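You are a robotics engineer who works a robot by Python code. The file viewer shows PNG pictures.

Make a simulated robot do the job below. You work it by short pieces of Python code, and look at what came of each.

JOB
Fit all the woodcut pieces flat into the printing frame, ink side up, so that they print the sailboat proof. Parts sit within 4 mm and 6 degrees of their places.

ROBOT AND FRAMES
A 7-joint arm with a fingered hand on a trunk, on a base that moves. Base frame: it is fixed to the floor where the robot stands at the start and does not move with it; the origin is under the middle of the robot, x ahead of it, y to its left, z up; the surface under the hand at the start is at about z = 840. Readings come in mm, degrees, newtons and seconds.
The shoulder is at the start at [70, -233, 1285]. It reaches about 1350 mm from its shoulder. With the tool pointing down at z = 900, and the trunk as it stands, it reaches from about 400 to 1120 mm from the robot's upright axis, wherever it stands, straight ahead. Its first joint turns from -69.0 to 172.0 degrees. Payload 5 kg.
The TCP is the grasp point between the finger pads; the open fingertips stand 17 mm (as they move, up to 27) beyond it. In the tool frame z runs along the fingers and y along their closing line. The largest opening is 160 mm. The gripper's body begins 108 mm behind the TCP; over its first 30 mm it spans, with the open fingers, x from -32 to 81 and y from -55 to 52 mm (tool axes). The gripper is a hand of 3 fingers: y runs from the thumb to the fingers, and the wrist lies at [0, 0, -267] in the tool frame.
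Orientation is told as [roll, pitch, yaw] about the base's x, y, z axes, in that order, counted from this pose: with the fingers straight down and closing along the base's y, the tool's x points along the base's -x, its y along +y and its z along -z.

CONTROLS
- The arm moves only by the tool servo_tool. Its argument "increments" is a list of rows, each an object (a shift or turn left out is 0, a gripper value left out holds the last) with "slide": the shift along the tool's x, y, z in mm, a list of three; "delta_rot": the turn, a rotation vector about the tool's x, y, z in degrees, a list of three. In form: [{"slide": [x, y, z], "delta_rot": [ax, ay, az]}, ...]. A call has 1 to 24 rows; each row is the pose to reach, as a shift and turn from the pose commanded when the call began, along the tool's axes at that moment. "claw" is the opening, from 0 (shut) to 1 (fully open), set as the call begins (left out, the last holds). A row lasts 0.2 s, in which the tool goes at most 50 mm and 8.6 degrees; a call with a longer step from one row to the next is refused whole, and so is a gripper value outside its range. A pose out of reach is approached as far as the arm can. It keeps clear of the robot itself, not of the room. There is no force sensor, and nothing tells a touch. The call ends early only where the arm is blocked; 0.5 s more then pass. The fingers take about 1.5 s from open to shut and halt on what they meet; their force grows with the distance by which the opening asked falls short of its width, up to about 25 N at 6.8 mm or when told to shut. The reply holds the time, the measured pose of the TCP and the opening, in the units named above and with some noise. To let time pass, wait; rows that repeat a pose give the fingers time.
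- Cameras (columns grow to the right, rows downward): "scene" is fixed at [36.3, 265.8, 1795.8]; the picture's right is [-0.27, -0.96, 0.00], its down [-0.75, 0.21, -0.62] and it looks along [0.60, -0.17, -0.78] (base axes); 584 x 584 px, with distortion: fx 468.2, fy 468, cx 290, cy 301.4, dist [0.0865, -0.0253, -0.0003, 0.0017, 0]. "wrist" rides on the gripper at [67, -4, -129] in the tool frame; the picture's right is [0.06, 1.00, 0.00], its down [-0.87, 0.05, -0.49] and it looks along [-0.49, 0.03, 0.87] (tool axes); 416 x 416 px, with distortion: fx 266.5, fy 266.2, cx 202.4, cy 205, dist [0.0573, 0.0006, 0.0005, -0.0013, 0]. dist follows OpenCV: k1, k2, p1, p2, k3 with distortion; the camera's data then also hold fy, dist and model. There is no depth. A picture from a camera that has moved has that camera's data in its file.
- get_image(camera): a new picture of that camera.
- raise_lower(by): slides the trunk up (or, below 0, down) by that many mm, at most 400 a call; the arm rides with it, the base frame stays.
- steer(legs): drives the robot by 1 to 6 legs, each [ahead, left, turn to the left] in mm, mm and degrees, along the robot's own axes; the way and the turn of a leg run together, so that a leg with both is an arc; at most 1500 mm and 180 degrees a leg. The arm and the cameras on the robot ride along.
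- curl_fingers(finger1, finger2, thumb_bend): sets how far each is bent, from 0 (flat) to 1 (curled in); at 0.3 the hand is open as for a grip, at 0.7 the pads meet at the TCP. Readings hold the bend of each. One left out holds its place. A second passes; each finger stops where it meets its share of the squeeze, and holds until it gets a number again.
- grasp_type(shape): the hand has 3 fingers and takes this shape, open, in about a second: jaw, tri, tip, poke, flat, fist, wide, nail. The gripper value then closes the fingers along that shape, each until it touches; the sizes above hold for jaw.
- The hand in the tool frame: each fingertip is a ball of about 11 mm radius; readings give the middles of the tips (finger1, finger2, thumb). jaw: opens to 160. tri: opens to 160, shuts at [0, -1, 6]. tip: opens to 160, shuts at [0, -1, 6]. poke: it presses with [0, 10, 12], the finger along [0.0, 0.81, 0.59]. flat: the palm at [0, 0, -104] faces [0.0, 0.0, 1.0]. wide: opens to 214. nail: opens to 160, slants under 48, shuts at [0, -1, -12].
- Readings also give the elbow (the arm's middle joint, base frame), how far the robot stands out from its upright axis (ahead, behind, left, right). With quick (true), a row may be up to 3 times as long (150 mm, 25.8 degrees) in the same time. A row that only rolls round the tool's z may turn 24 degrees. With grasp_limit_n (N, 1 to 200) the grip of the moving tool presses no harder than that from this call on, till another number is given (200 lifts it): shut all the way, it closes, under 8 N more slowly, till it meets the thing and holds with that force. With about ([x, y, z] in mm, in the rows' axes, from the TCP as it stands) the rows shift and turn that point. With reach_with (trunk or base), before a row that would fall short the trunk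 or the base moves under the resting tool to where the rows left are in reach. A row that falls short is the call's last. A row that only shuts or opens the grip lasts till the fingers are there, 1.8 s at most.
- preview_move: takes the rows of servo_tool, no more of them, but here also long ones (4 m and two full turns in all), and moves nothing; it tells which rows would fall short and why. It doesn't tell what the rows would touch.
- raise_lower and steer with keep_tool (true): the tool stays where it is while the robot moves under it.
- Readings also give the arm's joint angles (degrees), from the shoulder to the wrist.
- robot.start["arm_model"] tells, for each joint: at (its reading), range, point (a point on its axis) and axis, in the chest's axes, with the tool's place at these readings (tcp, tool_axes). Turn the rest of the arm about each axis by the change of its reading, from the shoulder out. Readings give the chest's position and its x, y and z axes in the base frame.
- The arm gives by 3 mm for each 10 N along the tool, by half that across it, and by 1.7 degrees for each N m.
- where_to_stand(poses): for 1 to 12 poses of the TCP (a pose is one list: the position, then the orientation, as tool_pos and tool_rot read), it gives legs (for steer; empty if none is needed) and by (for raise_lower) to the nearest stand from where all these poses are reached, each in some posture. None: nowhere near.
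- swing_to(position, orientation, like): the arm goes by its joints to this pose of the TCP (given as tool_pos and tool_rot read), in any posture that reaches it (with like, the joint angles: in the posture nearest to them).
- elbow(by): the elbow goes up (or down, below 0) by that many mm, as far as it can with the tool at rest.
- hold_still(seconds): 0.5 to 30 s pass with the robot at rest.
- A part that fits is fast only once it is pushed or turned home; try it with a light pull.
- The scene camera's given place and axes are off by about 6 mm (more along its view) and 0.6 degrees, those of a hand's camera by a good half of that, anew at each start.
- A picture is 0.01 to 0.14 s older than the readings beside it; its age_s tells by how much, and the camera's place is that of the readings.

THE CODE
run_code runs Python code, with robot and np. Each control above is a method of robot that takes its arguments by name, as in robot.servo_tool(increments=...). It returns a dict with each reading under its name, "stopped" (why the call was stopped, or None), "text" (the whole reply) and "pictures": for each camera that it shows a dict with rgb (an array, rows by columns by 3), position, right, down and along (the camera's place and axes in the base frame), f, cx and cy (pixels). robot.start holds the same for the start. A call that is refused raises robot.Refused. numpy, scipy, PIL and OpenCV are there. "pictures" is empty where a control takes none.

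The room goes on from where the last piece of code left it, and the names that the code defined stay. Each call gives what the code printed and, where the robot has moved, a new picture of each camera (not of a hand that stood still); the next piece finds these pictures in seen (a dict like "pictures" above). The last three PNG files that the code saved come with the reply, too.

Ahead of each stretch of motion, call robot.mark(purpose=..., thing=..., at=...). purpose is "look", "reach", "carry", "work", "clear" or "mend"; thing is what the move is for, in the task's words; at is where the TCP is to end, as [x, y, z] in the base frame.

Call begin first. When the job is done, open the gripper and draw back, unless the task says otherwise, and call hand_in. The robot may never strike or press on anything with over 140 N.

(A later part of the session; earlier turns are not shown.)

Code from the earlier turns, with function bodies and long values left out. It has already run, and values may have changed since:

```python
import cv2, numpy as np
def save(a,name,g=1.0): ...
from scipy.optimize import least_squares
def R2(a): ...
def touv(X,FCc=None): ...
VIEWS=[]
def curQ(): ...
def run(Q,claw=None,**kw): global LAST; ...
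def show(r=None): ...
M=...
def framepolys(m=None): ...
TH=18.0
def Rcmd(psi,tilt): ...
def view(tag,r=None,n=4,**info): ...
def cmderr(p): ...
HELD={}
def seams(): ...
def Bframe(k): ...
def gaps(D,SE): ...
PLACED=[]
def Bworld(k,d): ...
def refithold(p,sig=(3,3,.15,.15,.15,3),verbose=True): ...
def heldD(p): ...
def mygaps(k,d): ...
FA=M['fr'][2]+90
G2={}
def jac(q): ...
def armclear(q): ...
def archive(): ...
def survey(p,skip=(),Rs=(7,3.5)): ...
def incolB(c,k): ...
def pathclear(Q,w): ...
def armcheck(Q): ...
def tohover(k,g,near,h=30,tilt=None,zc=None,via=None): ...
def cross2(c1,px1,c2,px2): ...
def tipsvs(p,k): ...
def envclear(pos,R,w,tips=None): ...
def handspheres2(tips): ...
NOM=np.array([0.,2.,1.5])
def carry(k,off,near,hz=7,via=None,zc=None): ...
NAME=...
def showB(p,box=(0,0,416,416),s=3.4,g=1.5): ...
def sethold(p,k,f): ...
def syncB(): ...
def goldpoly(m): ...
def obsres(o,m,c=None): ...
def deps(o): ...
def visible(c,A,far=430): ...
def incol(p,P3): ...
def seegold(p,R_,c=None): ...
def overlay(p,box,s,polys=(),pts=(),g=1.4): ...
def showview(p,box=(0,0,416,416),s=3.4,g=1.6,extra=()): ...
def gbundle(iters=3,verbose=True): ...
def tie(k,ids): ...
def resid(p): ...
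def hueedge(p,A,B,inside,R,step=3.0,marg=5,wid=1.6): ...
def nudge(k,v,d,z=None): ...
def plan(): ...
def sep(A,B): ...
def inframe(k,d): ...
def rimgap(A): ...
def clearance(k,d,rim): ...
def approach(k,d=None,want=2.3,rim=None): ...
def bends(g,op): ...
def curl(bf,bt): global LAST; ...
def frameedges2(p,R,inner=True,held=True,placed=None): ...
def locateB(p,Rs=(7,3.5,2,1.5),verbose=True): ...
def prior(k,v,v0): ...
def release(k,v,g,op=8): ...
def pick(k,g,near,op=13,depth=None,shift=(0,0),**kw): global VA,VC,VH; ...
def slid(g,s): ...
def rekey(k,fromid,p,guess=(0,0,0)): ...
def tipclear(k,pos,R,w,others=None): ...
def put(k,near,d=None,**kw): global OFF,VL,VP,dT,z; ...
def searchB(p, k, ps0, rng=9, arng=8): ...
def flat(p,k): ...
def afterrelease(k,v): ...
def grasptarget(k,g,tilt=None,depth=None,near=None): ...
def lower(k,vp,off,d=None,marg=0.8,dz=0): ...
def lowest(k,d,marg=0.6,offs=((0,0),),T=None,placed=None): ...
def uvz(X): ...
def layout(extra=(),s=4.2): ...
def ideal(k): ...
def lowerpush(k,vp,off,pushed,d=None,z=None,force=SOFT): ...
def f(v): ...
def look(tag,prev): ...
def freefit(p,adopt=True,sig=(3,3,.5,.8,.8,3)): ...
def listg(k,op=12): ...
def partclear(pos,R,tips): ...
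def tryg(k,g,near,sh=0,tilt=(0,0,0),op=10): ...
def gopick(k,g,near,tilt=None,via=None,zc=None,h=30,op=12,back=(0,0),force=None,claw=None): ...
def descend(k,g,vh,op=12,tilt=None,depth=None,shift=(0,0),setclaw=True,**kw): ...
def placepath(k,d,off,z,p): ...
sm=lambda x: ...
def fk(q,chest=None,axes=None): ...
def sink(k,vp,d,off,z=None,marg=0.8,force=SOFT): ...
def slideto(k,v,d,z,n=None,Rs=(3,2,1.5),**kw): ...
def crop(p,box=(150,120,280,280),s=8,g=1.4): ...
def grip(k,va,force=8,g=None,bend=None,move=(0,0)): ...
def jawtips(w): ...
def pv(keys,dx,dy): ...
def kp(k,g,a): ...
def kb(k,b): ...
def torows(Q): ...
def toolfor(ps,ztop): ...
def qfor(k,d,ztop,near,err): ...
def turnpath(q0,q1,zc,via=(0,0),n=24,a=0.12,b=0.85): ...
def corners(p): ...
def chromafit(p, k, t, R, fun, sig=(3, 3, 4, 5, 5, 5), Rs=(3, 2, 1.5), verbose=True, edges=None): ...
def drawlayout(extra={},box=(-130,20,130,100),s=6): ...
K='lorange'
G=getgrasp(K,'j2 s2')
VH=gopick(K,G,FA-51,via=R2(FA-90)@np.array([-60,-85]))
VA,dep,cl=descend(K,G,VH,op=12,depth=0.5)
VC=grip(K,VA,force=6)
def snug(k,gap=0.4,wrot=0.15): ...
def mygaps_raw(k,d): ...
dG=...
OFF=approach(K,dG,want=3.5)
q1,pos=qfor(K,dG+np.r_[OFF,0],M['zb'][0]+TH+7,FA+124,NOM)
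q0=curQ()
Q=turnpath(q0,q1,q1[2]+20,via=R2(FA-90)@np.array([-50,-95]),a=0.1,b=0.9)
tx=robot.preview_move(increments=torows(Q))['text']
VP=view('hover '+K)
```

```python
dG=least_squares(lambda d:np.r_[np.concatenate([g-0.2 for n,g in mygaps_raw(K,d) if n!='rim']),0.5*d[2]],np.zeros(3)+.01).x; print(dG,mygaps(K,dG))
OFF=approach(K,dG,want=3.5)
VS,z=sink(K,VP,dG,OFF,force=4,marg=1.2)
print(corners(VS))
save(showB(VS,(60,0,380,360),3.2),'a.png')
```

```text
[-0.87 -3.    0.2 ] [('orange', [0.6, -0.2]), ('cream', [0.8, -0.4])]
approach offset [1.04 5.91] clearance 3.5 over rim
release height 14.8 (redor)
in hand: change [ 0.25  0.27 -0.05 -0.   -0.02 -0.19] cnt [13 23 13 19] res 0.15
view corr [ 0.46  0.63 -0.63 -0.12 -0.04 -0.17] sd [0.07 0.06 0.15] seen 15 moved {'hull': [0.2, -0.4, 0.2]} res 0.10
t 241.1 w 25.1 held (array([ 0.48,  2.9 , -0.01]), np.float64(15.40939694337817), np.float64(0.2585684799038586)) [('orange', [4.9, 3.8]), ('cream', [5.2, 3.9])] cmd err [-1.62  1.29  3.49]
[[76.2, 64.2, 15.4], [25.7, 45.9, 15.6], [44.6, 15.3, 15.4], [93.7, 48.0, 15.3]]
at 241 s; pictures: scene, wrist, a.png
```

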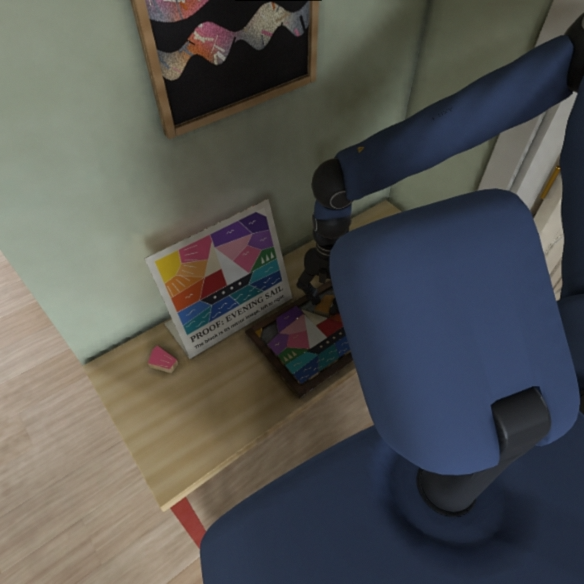

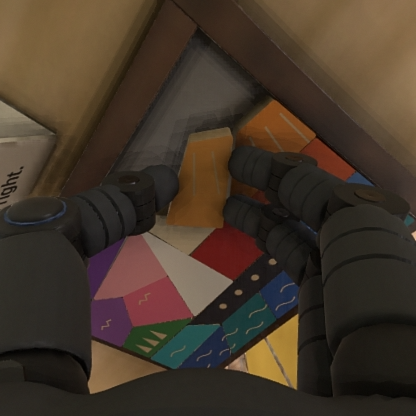

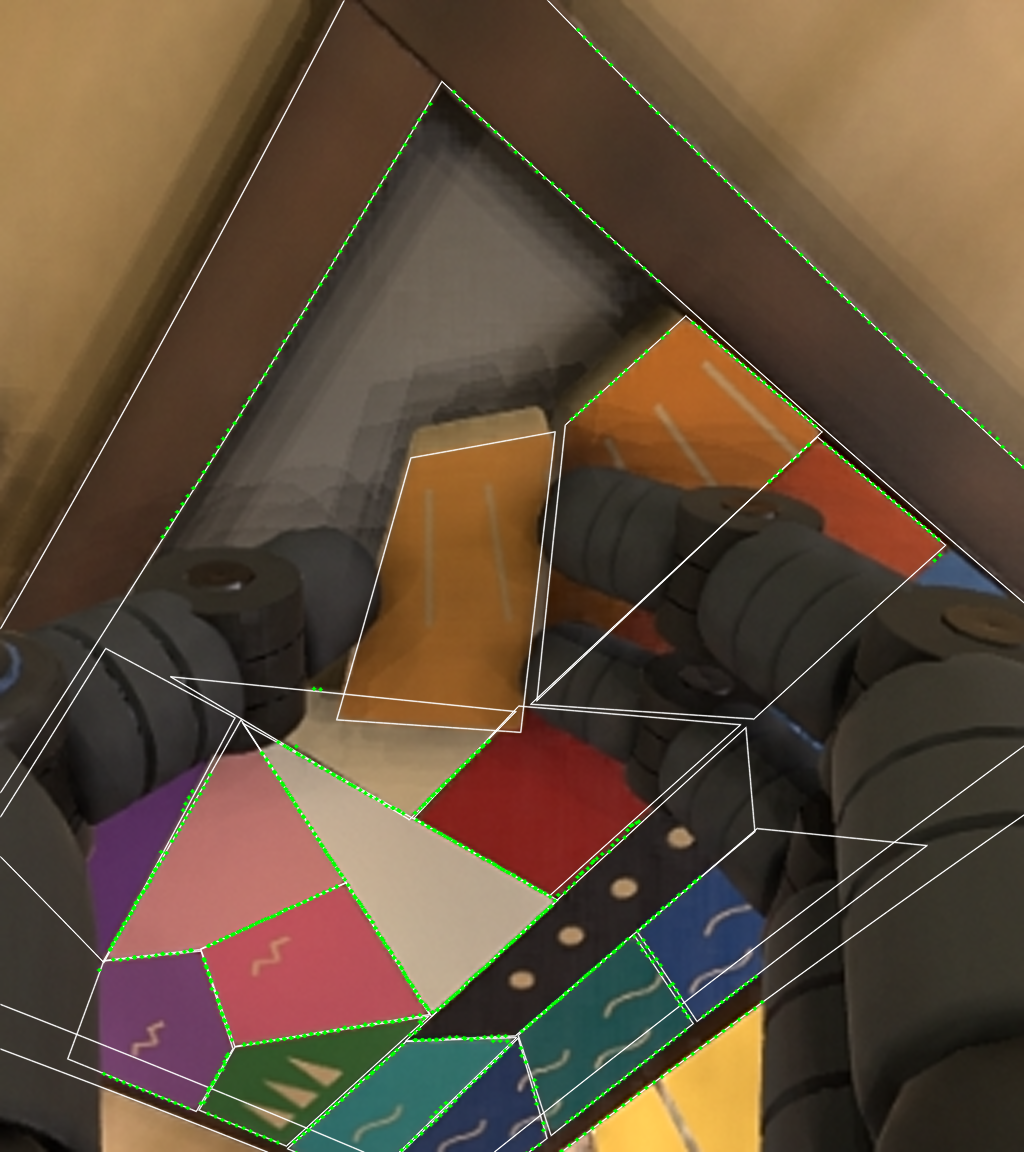

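```python
VL=slideto(K,VS,[-1.0,-2.6,0.2],M['zb'][0]+15.0)
print(corners(VL))
save(showB(VL,(60,0,380,360),3.2),'a.png')
```

```text
in hand: change [-0.08 -0.09 -0.02  0.01 -0.03  0.07] cnt [14 22 16 18] res 0.13
view corr [ 1.15 -1.27 -0.29 -0.05 -0.01 -0.06] sd [0.07 0.06 0.15] seen 16 moved {'red': [-0.6, -0.2, 0.1], 'cream': [-0.8, -0.3, 0.4], 'redor': [-0.5, -0.3, -0.3], 'orange': [-0.1, -0.6, -0.5]} res 0.10
t 242.2 w 25.1 held (array([-0.68, -2.97,  0.12]), np.float64(14.863697314937212), np.float64(0.2034486682350419)) [('orange', [0.7, 0.4]), ('cream', [1.4, 0.3])] cmd err [-1.73  0.94  3.37]
free fit [ 0.04 -0.04  0.07  0.81 -0.8  -0.11] +- [0.21 0.1  0.56 0.69 0.65 0.22] res 0.10 [14 22 16 18]
[[75.1, 58.3, 14.8], [24.6, 39.9, 14.8], [43.6, 9.3, 15.0], [92.6, 42.1, 14.8]]
at 242 s; pictures: scene, wrist, a.png
```

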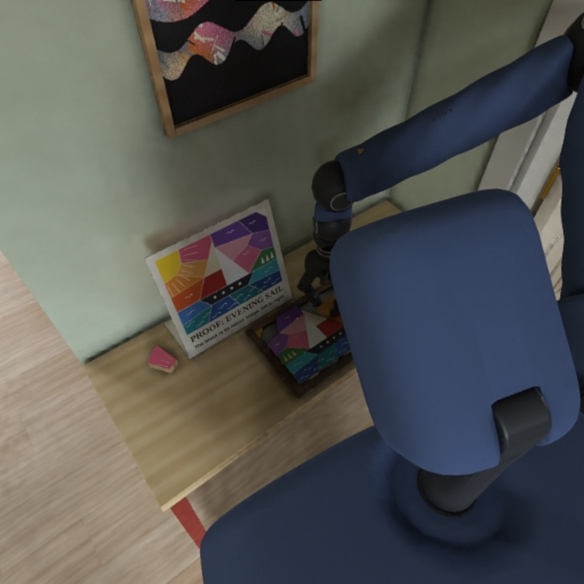

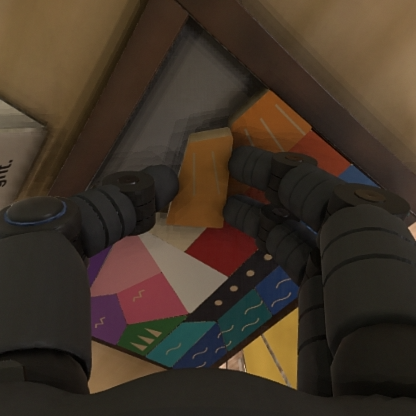

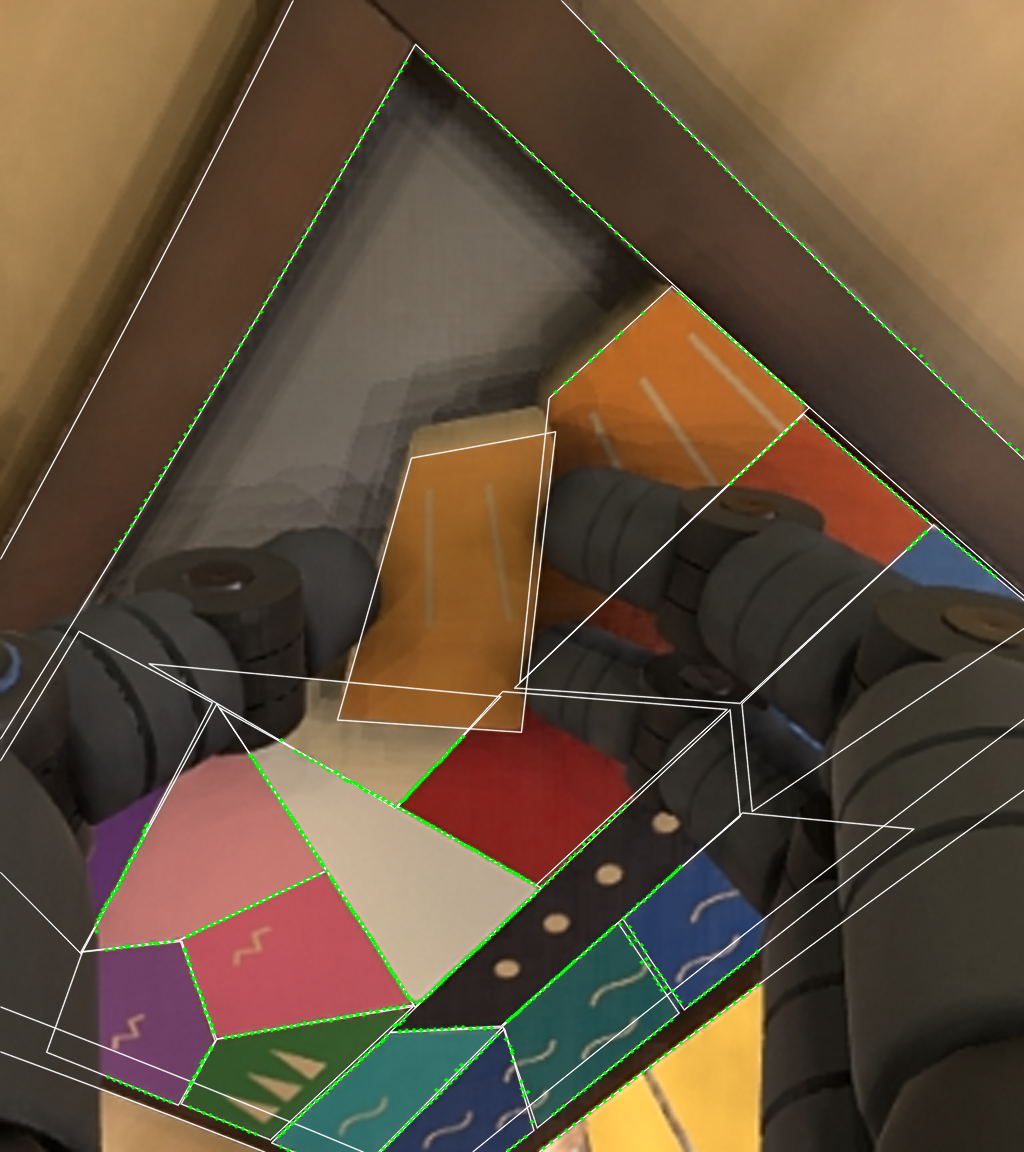

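```python
VR=release(K,VL,G)
print({n:Bframe(n).round(1).tolist() for n in PLACED})
save(showB(VR,(60,0,380,360),3.2),'a.png')
```

```text
view corr [ 0.99 -1.2  -0.33 -0.07 -0.01 -0.06] sd [0.07 0.06 0.14] seen 17 moved {'cream': [-0.1, -0.0, 0.4], 'lorange': [-0.2, -0.1, 0.4]} res 0.11
lorange flatness: dz 3.0+-1.0 tilt [-0.39  0.87] +- [2.37 2.47] [35 24 16  0] res 0.22
lorange lies at [-1.85 -2.36  0.29] shift on release [-1.17  0.61  0.17] [('orange', [1.9, 1.7]), ('cream', [0.7, -0.3])]
{'navy': [-1.1, -0.5, -0.6], 'teal3': [-0.7, -0.6, -0.8], 'teal2': [-1.1, -0.1, 0.9], 'blue': [-0.2, 0.6, 0.9], 'teal1': [-0.2, -0.9, 0.2], 'hull': [-1.5, -0.3, 0.5], 'lblue': [0.1, -0.4, 0.9], 'white': [-1.3, -1.3, -0.0], 'green': [0.6, -0.2, -0.7], 'pink': [0.0, -0.6, 0.1], 'red': [-2.1, 0.1, -0.5], 'cream': [-2.1, -0.4, -1.2], 'redor': [-0.4, -1.0, 0.3], 'orange': [0.7, -1.8, 0.5], 'purple2': [0.4, -0.9, -1.3], 'lpink': [-0.4, -1.2, 0.0], 'purple1': [-1.0, -1.7, 0.6], 'lorange': [-1.9, -2.4, 0.3]}
at 243 s; pictures: scene, wrist, a.png
```

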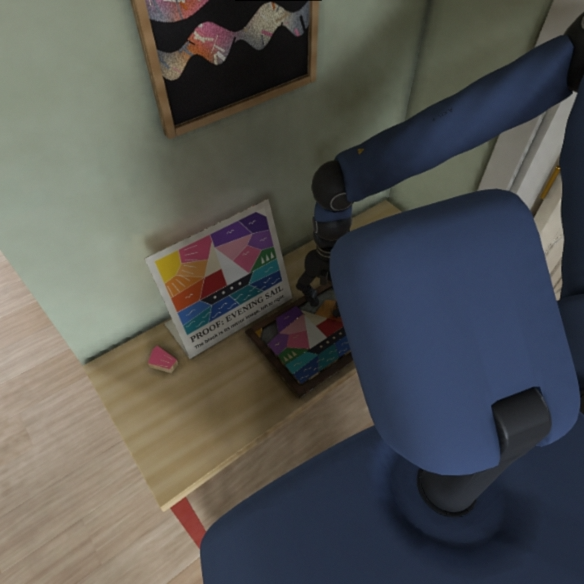

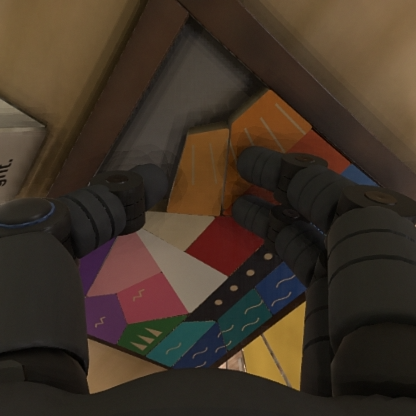

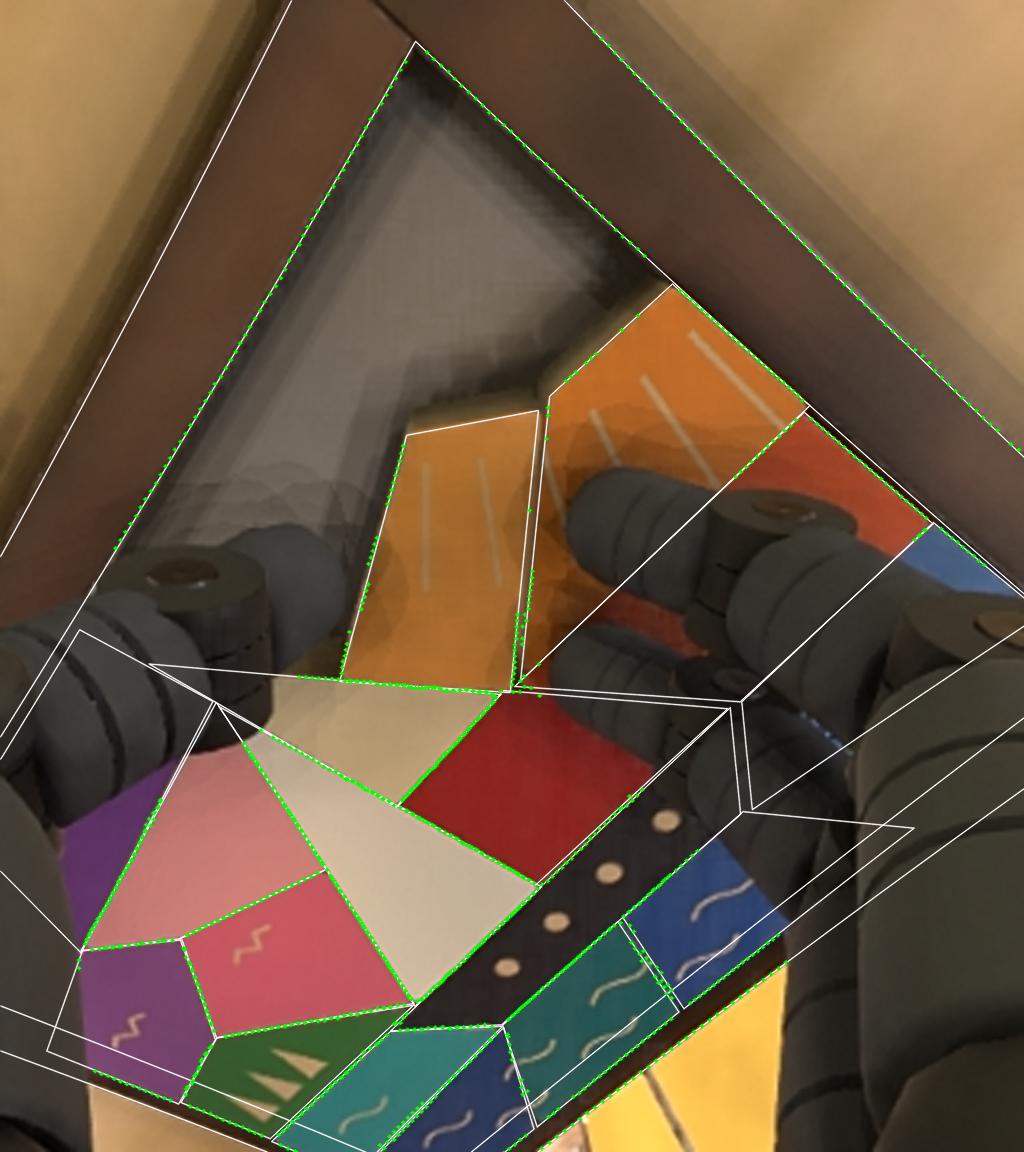

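```python
K='dpurple'; G=G2[K][12]
VH=gopick(K,G,FA+135,claw=(G['w']+13)/160)
print(M['T_dpurple'],touv(M['T_dpurple'][:2]))
save(showview(VH,s=2.6),'a.png')
```

```text
10 rows; clear (50.6, 'stand') phi 135 (92, 'casing')
t 245.9 pos [733.3, -285.4, 894.6] err [-6.05  3.05  3.31] [-0.01  0.22 -0.37] w 47.3 tips [[15.0, 34.2, 5.8], [-14.7, 35.4, 6.9], [0.8, -37.2, 4.7]] 
  q [116.1, 57.0, -129.6, 113.1, -69.0, 5.9, -104.1] elbow uv [ 485.99 -408.89] 1406.8 chest [63.8, 124.8, 1284.8]
['dpurple'] [ 1.38 -0.57 -0.78 -0.    0.02  0.06] [-5.16  2.57  3.25]
[ 737.78 -288.16  295.06] [347.51 -35.28]
at 246 s; pictures: scene, wrist, a.png
```

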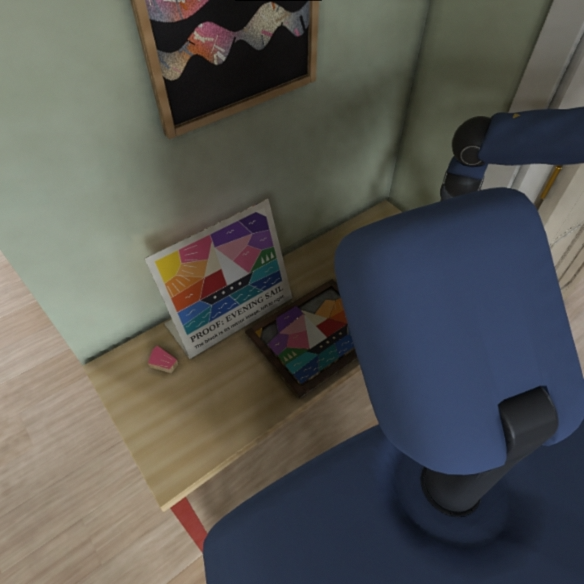

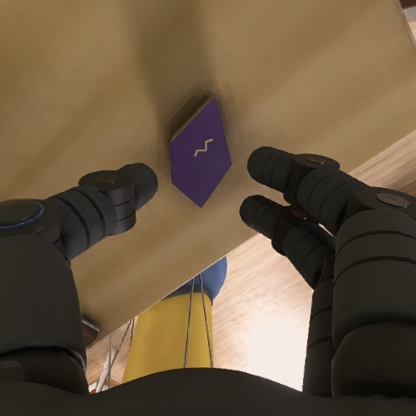

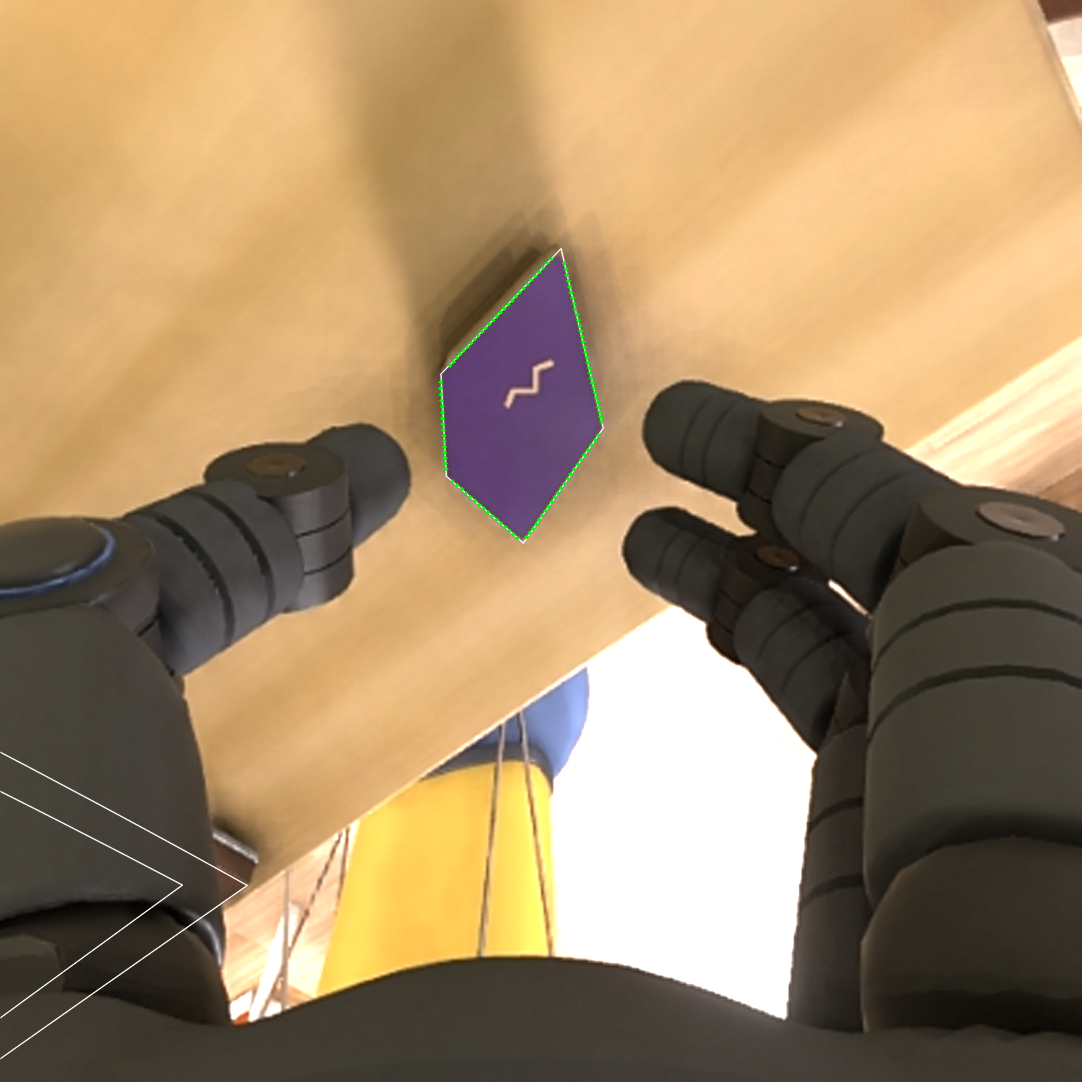

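```python
print(NOM)
for p in VIEWS[-60:]:
    if p['tag'].startswith(('hover pick','at ')):
        print(p['tag'].ljust(22),touv(p['cmd'][:3]).round(0),round(p['cmd'][3]-FA),cmderr(p)[0].round(1))
```

```text
[0.  2.  1.5]
at red                 [426. -58.] 38 [-0.1  1.2  2. ]
hover pick cream       [-448.   92.] -43 [-1.7  3.6  2.9]
at cream               [-447.   93.] -43 [-0.2  3.1  1.7]
hover pick redor       [-313.  -84.] 84 [0.3 2.1 1.9]
at redor               [-313.  -84.] 84 [-1.2  2.8  0.5]
hover pick orange      [243.  44.] 72 [-1.5  2.3  2. ]
at orange              [244.  45.] 72 [-1.5  1.1  3.5]
hover pick purple2     [420. 195.] 140 [-2.4  1.   2.7]
at purple2             [419. 201.] 140 [-3.9  1.9  2.7]
hover pick lpink       [-332.  -13.] 98 [-2.8  4.2  3.1]
at lpink               [-330.  -12.] 98 [-0.2  3.1  3. ]
hover pick purple1     [-232.   60.] 84 [-0.7  0.6  5.6]
at purple1             [-237.   61.] 84 [-0.1  2.1  4.1]
hover pick lorange     [-424.  174.] -51 [ 0.9 -0.5  2.2]
at lorange             [-426.  175.] -50 [-1.3  0.5  2. ]
hover pick dpurple     [348. -34.] 135 [-5.2  2.6  3.3]
at 246 s; pictures: none, as the robot has not moved
```

```python
VA,dep,cl=descend(K,G,VH,op=12,depth=0.3)
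save(showview(VA,s=2.6),'a.png')
```

```text
clear (82.5, 'casing') (99, None)
t 247.1 w 47.3 jaw err [ 0.76  0.74 -0.58] depth [-0.04  0.1  -0.59] side gaps [7.42 7.47 5.45] cmd err [-2.31  1.31  2.96]
at 247 s; pictures: scene, wrist, a.png
```

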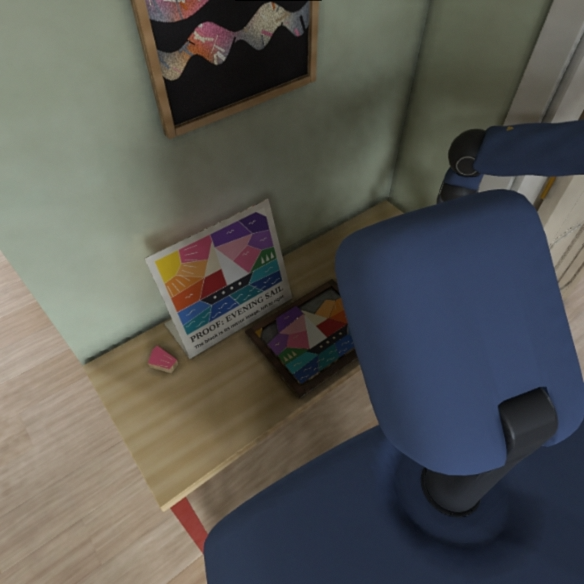

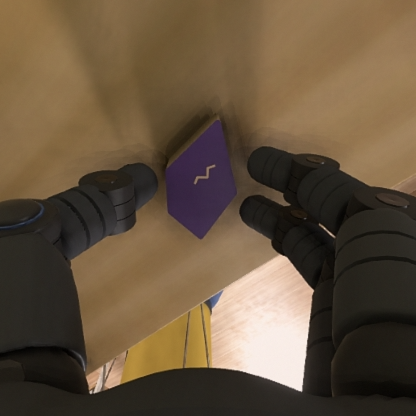

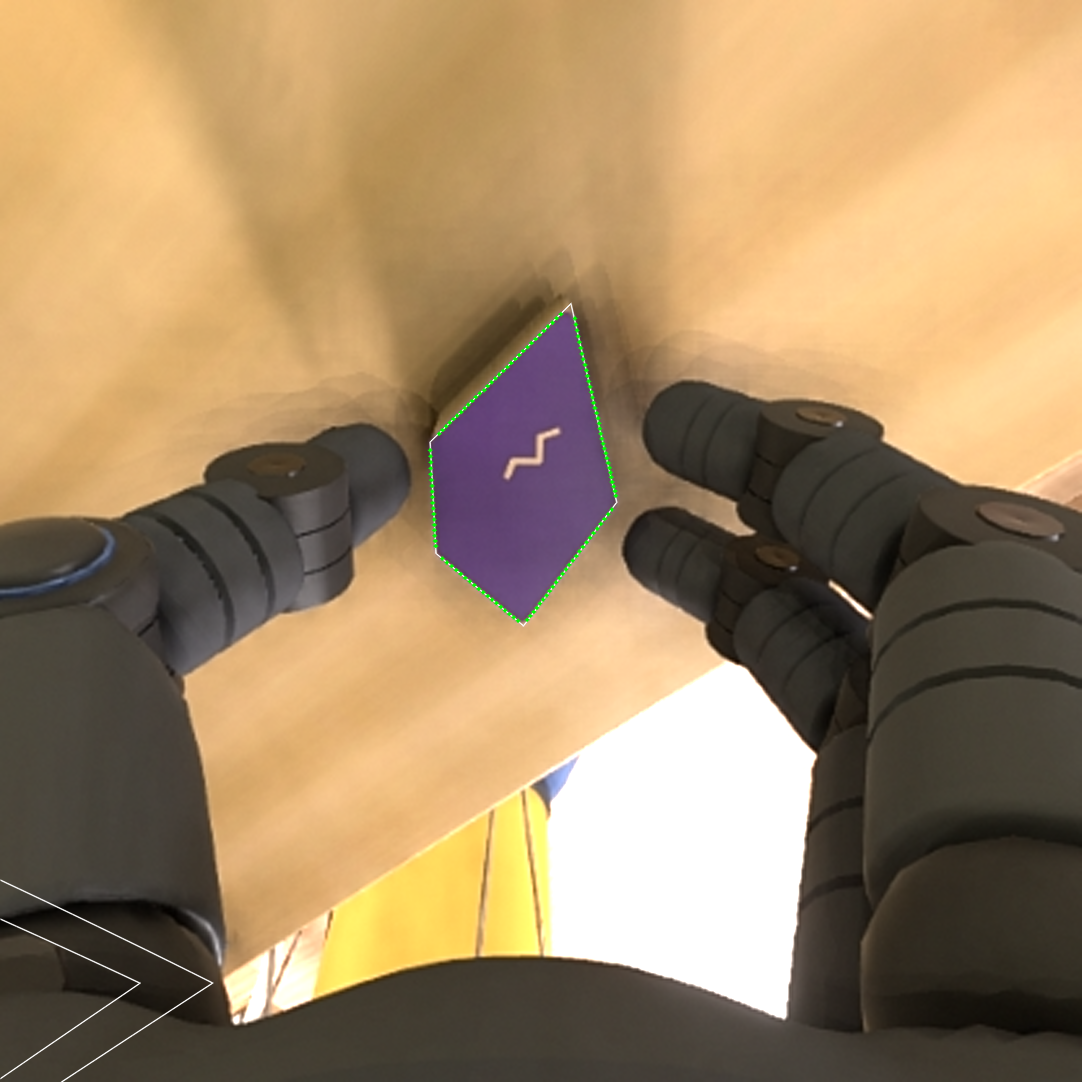

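```python
VC=grip(K,VA,force=6)
save(showB(VC,s=2.6),'a.png')
print(M['fd']); print([a.round(1).tolist() for a in framepolys()])
print(mygaps(K,np.array([0.6,-1.0,0])))
```

```text
w 31.8 [[14.9, 28.1, 6.1], [-15.3, 26.9, 7.4], [0.6, -26.9, 4.7]] piece moved [-2.03 -2.16  0.16  0.06 -0.01 -0.56] cnt [35  6 18 15 12] res 0.05 tips in piece [[27.7, -7.0, -0.7], [4.7, -26.6, -0.8], [-20.1, 23.7, -0.1]] []
[241.96 181.76  17.21 855.44]
[[[-121.0, 90.9], [121.0, 90.9], [121.0, -90.9], [-121.0, -90.9]], [[-138.2, 108.1], [138.2, 108.1], [138.2, -108.1], [-138.2, -108.1]]]
[('rim', [2.2, 2.2]), ('rim', [2.4, 2.4]), ('rim', [2.0, 2.0]), ('purple2', [0.2, 1.1]), ('purple1', [0.1, -0.4])]
at 248 s; pictures: scene, wrist, a.png
```

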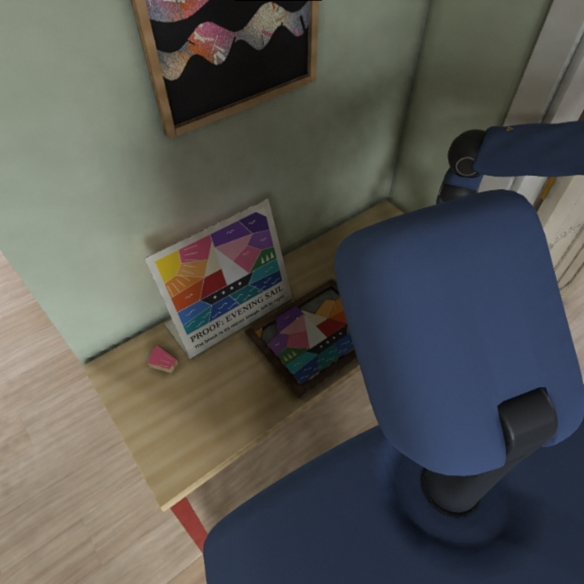

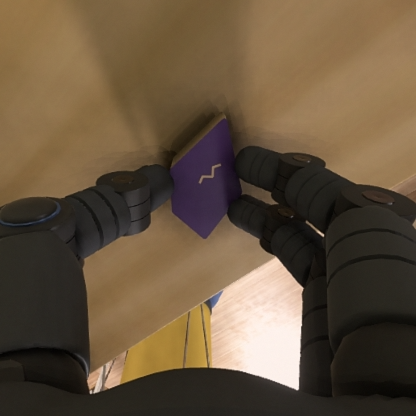

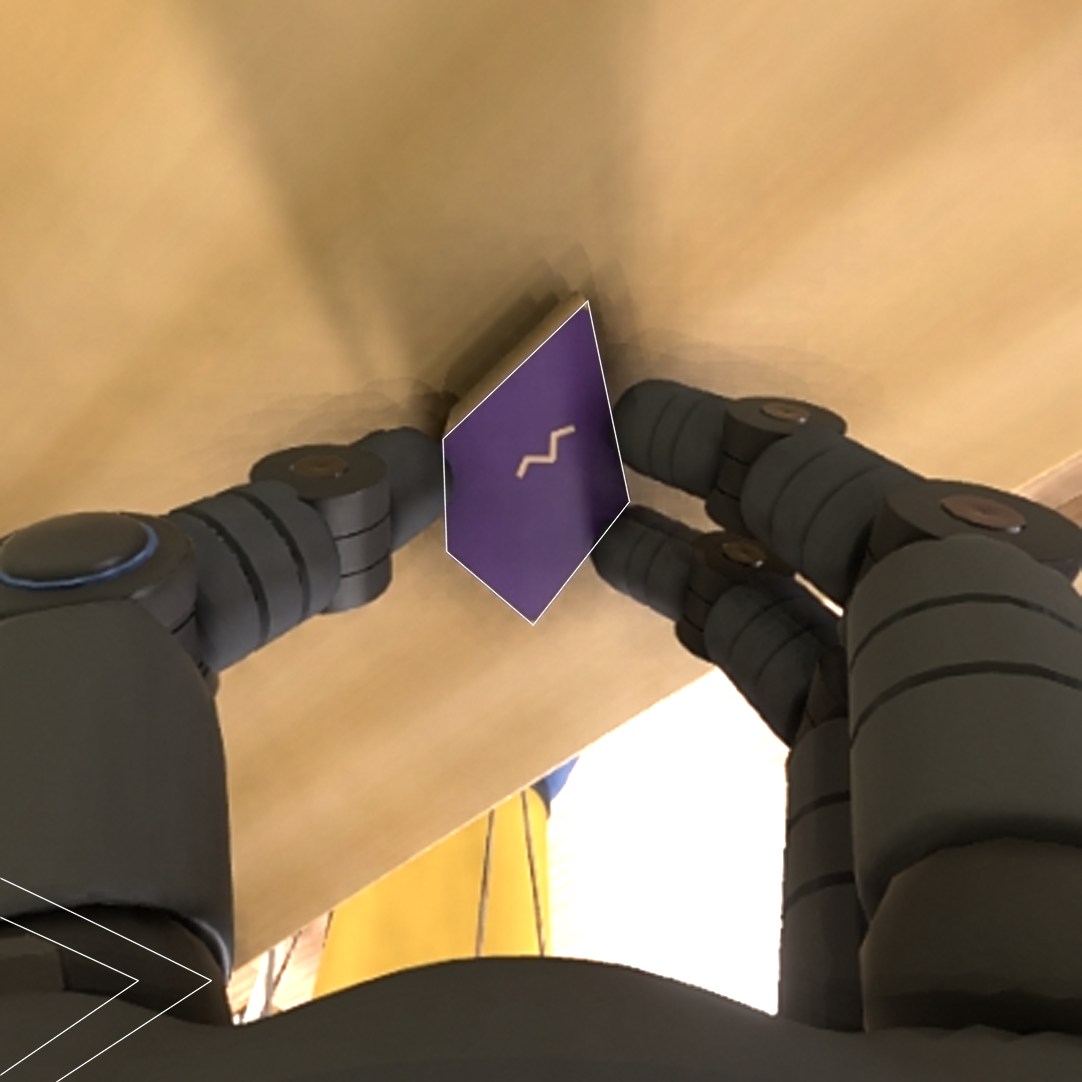

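```python
print(M['gold'])
dG=np.array([1.0,-1.3,0.]); print(mygaps(K,dG))
OFF=approach(K,dG,want=3.3); print(lowest(K,dG))
VP=carry(K,dG[:2]+OFF-ideal(K)[:2],FA+132,via=R2(FA-90)@np.array([0,-25]))
freefit(VP)
print(corners(VP)); print({n:Bframe(n).round(1).tolist() for n in ['purple2','purple1','lpink']})
save(showB(VP,(60,0,380,360),3.2),'a.png')
```

```text
[20.12 19.97 -0.13  0.1  -0.04]
[('rim', [2.5, 2.5]), ('rim', [2.9, 2.9]), ('rim', [2.4, 2.4]), ('purple2', [-0.2, 0.7]), ('purple1', [-0.4, -0.9])]
approach offset [-2.89  3.45] clearance 3.3 over rim
(np.float64(877.4862365887103), 'purple2')
13 rows; clear (24.9, 'stand') phi 132.87774059220789
t 251.3 pos [666.8, 163.0, 896.5] err [-2.95 -0.17  3.93] [-0.16  0.21 -0.18] w 31.2 tips [[14.9, 28.1, 6.1], [-15.3, 26.9, 7.4], [0.6, -26.9, 4.7]] 
  q [105.1, 16.9, -111.8, 117.4, -68.8, 4.9, -56.1] elbow uv [266.78 -80.61] 1412.4 chest [64.2, 128.8, 1284.6]
in hand: change [ 0.26 -0.03  0.    0.   -0.05 -0.15] cnt [35  5 18  8 16] res 0.09
view corr [ 1.07  0.32 -0.39 -0.09  0.06 -0.09] sd [0.21 0.17 0.25] seen 10 moved {'green': [-0.4, -0.0, 0.1], 'purple2': [-0.2, 0.4, 0.2], 'purple1': [0.5, -0.2, 0.2]} res 0.10
held (array([-1.43,  0.29, -0.26]), np.float64(27.092430409864164), np.float64(0.2904361665455022)) cmd err [-1.78  0.92  3.56]
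free fit [ 0.35 -0.1   1.13 -0.37 -1.38  0.24] +- [0.22 0.07 0.75 1.14 0.67 0.16] res 0.06 [35  4 18  7 16]
tips in piece [[27.5, -7.3, -0.9], [4.5, -26.9, -0.7], [-20.4, 23.4, -0.6]]
[[-59.9, 90.0, 27.7], [-100.9, 90.2, 27.5], [-120.9, 70.6, 27.2], [-121.0, 41.1, 27.0], [-81.7, 51.0, 27.3]]
{'purple2': [-0.0, -0.9, -1.1], 'purple1': [-0.7, -1.3, 0.8], 'lpink': [-0.3, -1.4, 0.1]}
at 251 s; pictures: scene, wrist, a.png
```

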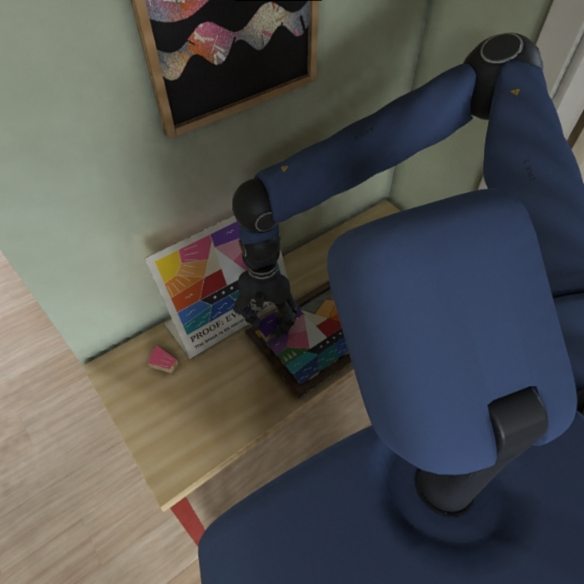

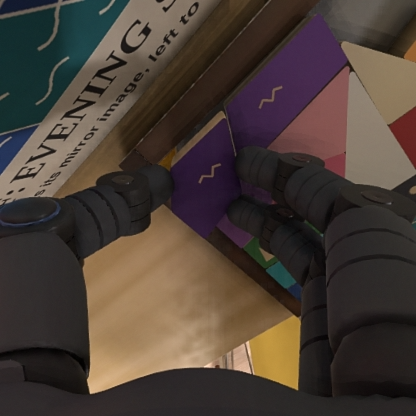

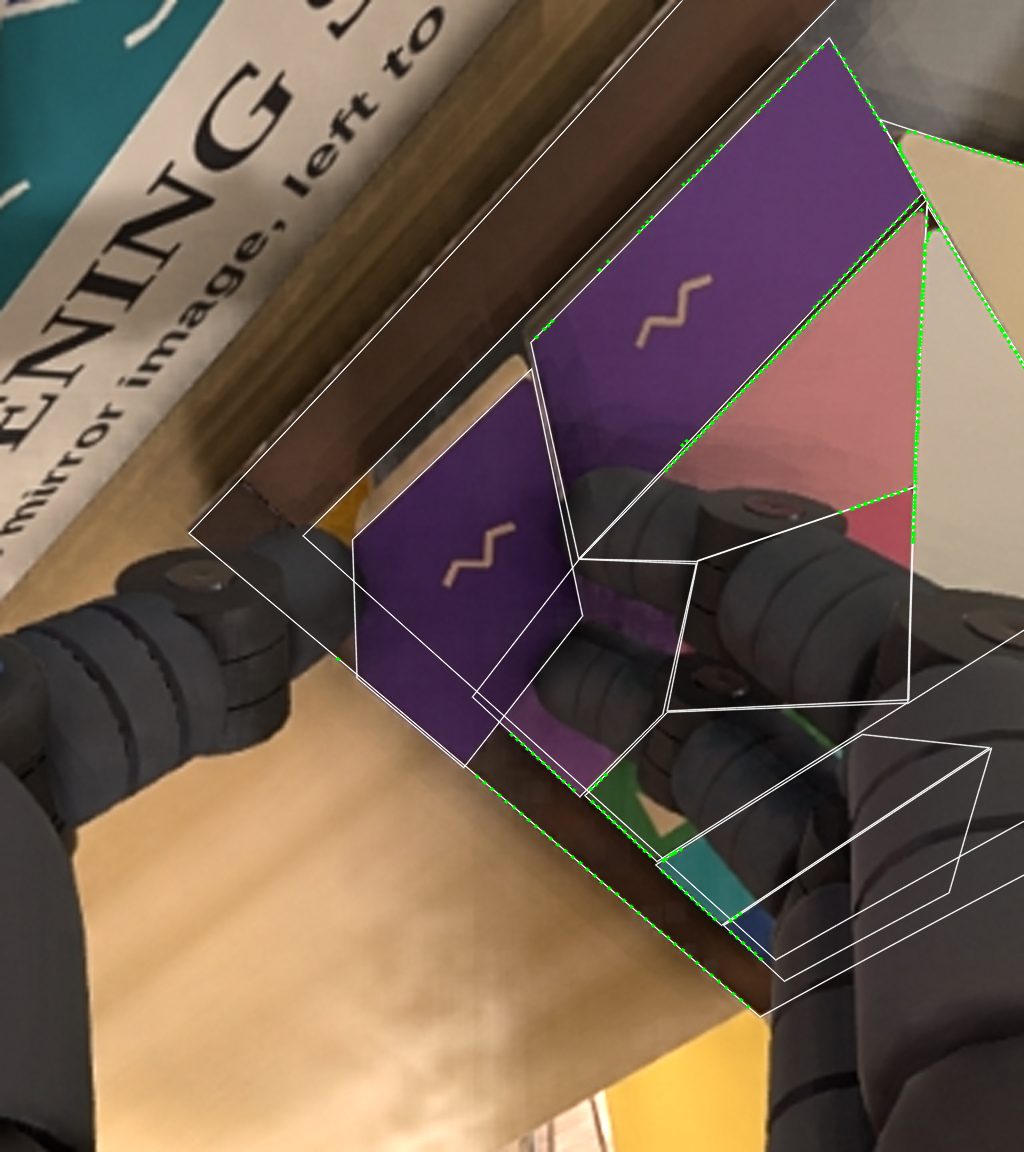

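```python
OFF=approach(K,dG,want=3.5)
VS,z=sink(K,VP,dG,OFF,force=4,marg=1.0)
print(corners(VS))
save(showB(VS,(60,0,380,360),3.2),'a.png')
```

```text
approach offset [-3.21  3.83] clearance 3.9 over rim
release height 14.1 (purple1)
in hand: change [0.28 0.36 0.12 0.03 0.12 0.09] cnt [35  6 18  9 15] res 0.10
view corr [ 0.83 -1.03 -0.37  0.01  0.02 -0.04] sd [0.21 0.15 0.22] seen 8 moved {'purple2': [-0.1, 0.0, 0.4], 'purple1': [0.2, 0.2, -0.4]} res 0.07
t 252.2 w 31.2 held (array([-3.27,  4.28, -0.14]), np.float64(13.790462540435215), np.float64(0.2789742687130646)) [('rim', [-3.0, -3.1]), ('rim', [-4.0, -4.1]), ('rim', [-1.9, -2.0]), ('purple2', [6.4, 6.9]), ('purple1', [5.8, 5.4])] cmd err [-0.85  2.63  2.41]
[[-61.9, 93.8, 13.6], [-103.0, 93.9, 13.7], [-122.9, 74.3, 13.9], [-123.0, 44.8, 14.0], [-83.8, 54.7, 13.8]]
at 252 s; pictures: scene, wrist, a.png
```

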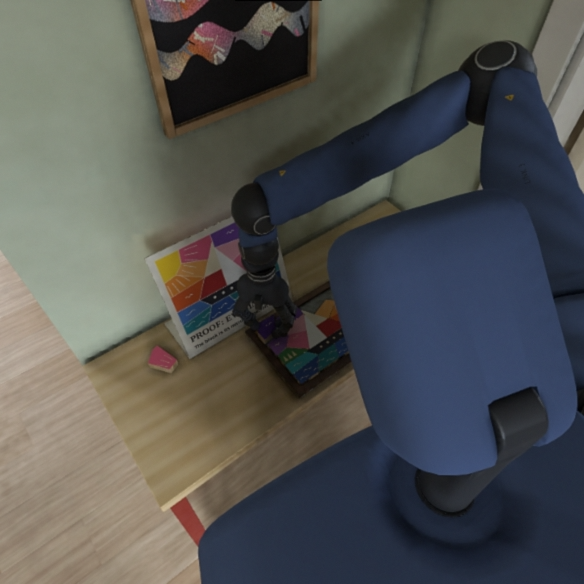

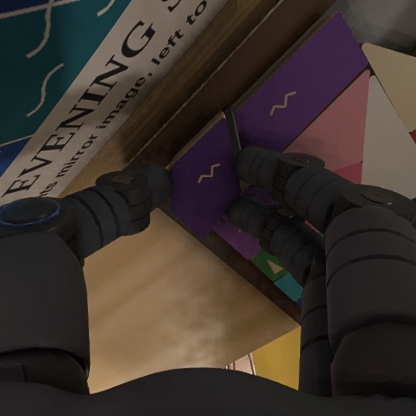

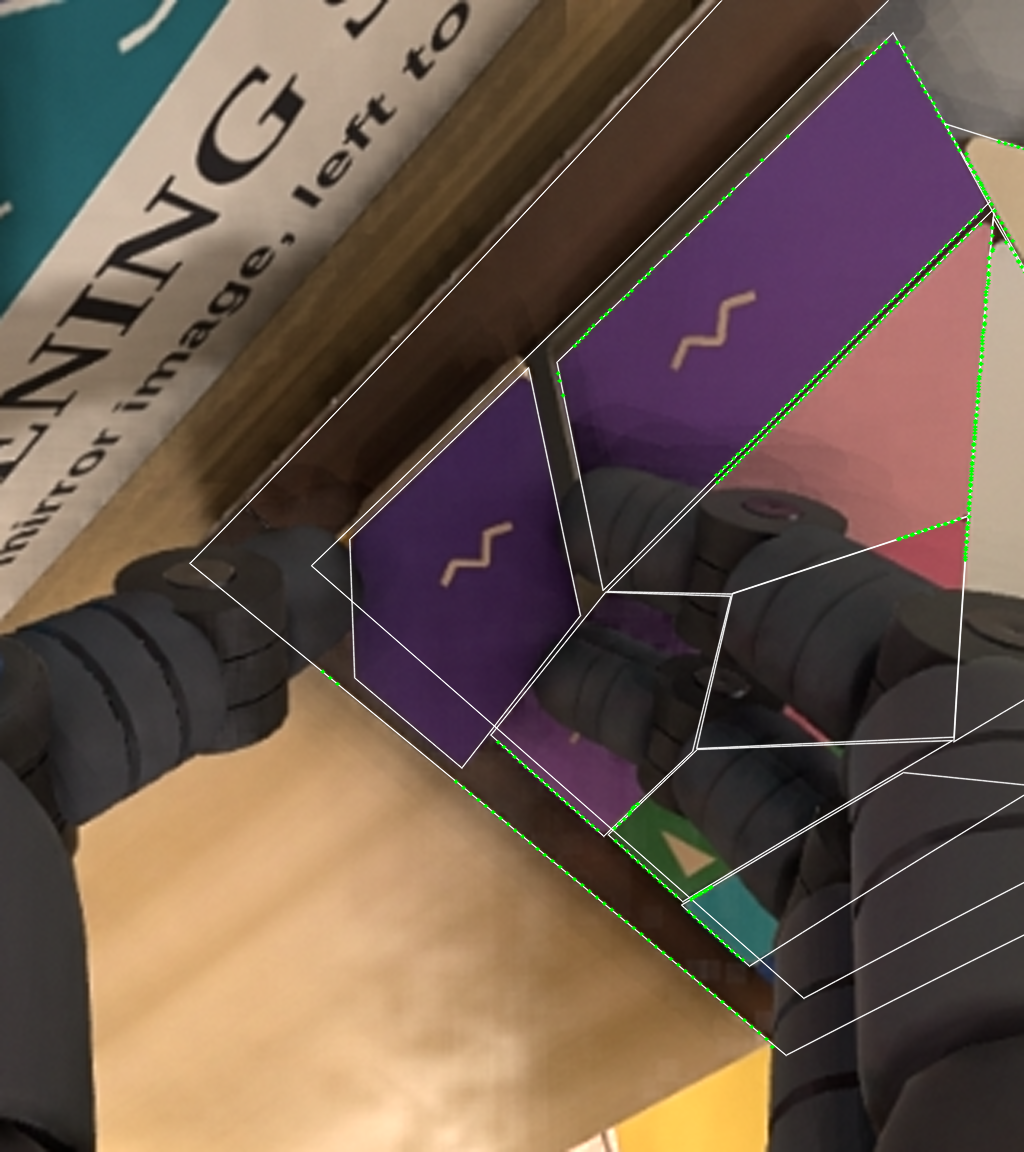

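```python
M['B_purple1']=Bworld('purple1',Bframe('purple1')+np.array([0.5,0,0]))
VL=slideto(K,VS,[1.3,-1.7,0.],M['zb'][0]+14.3)
print(corners(VL)); print({n:Bframe(n).round(1).tolist() for n in ['purple2','purple1','lpink','cream']})
save(showB(VL,(60,0,380,360),3.2),'a.png')
```

```text
in hand: change [-0.03 -0.12  0.02 -0.01  0.05  0.23] cnt [34  7 18  4  8] res 0.09
view corr [-0.53  0.04 -0.69 -0.11  0.02 -0.04] sd [0.15 0.13 0.21] seen 10 moved {'navy': [0.4, 0.2, -0.4], 'red': [0.5, 0.4, -0.1], 'cream': [0.6, 0.1, -0.4], 'purple2': [-0.3, -0.2, 0.5], 'purple1': [-0.5, -1.0, -0.4]} res 0.08
t 253.2 w 31.2 held (array([ 1.31, -1.68,  0.13]), np.float64(14.406996629137552), np.float64(0.23779368483532012)) [('rim', [2.8, 2.9]), ('rim', [3.4, 3.5]), ('rim', [2.7, 2.7]), ('purple2', [-0.0, 0.3]), ('purple1', [0.1, 0.2])] cmd err [-0.78  2.74  2.5 ]
free fit [-0.03  0.04  0.03 -1.04  0.68 -0.05] +- [0.21 0.07 0.75 1.33 0.65 0.17] res 0.06 [34  7 19  4  9]
[[-57.5, 88.0, 14.2], [-98.5, 87.9, 14.4], [-118.4, 68.2, 14.5], [-118.3, 38.7, 14.6], [-79.1, 48.8, 14.4]]
{'purple2': [0.0, -1.4, -0.3], 'purple1': [0.4, -2.0, 0.0], 'lpink': [-0.6, -1.4, 0.1], 'cream': [-2.0, 0.1, -1.2]}
at 253 s; pictures: scene, wrist, a.png
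```

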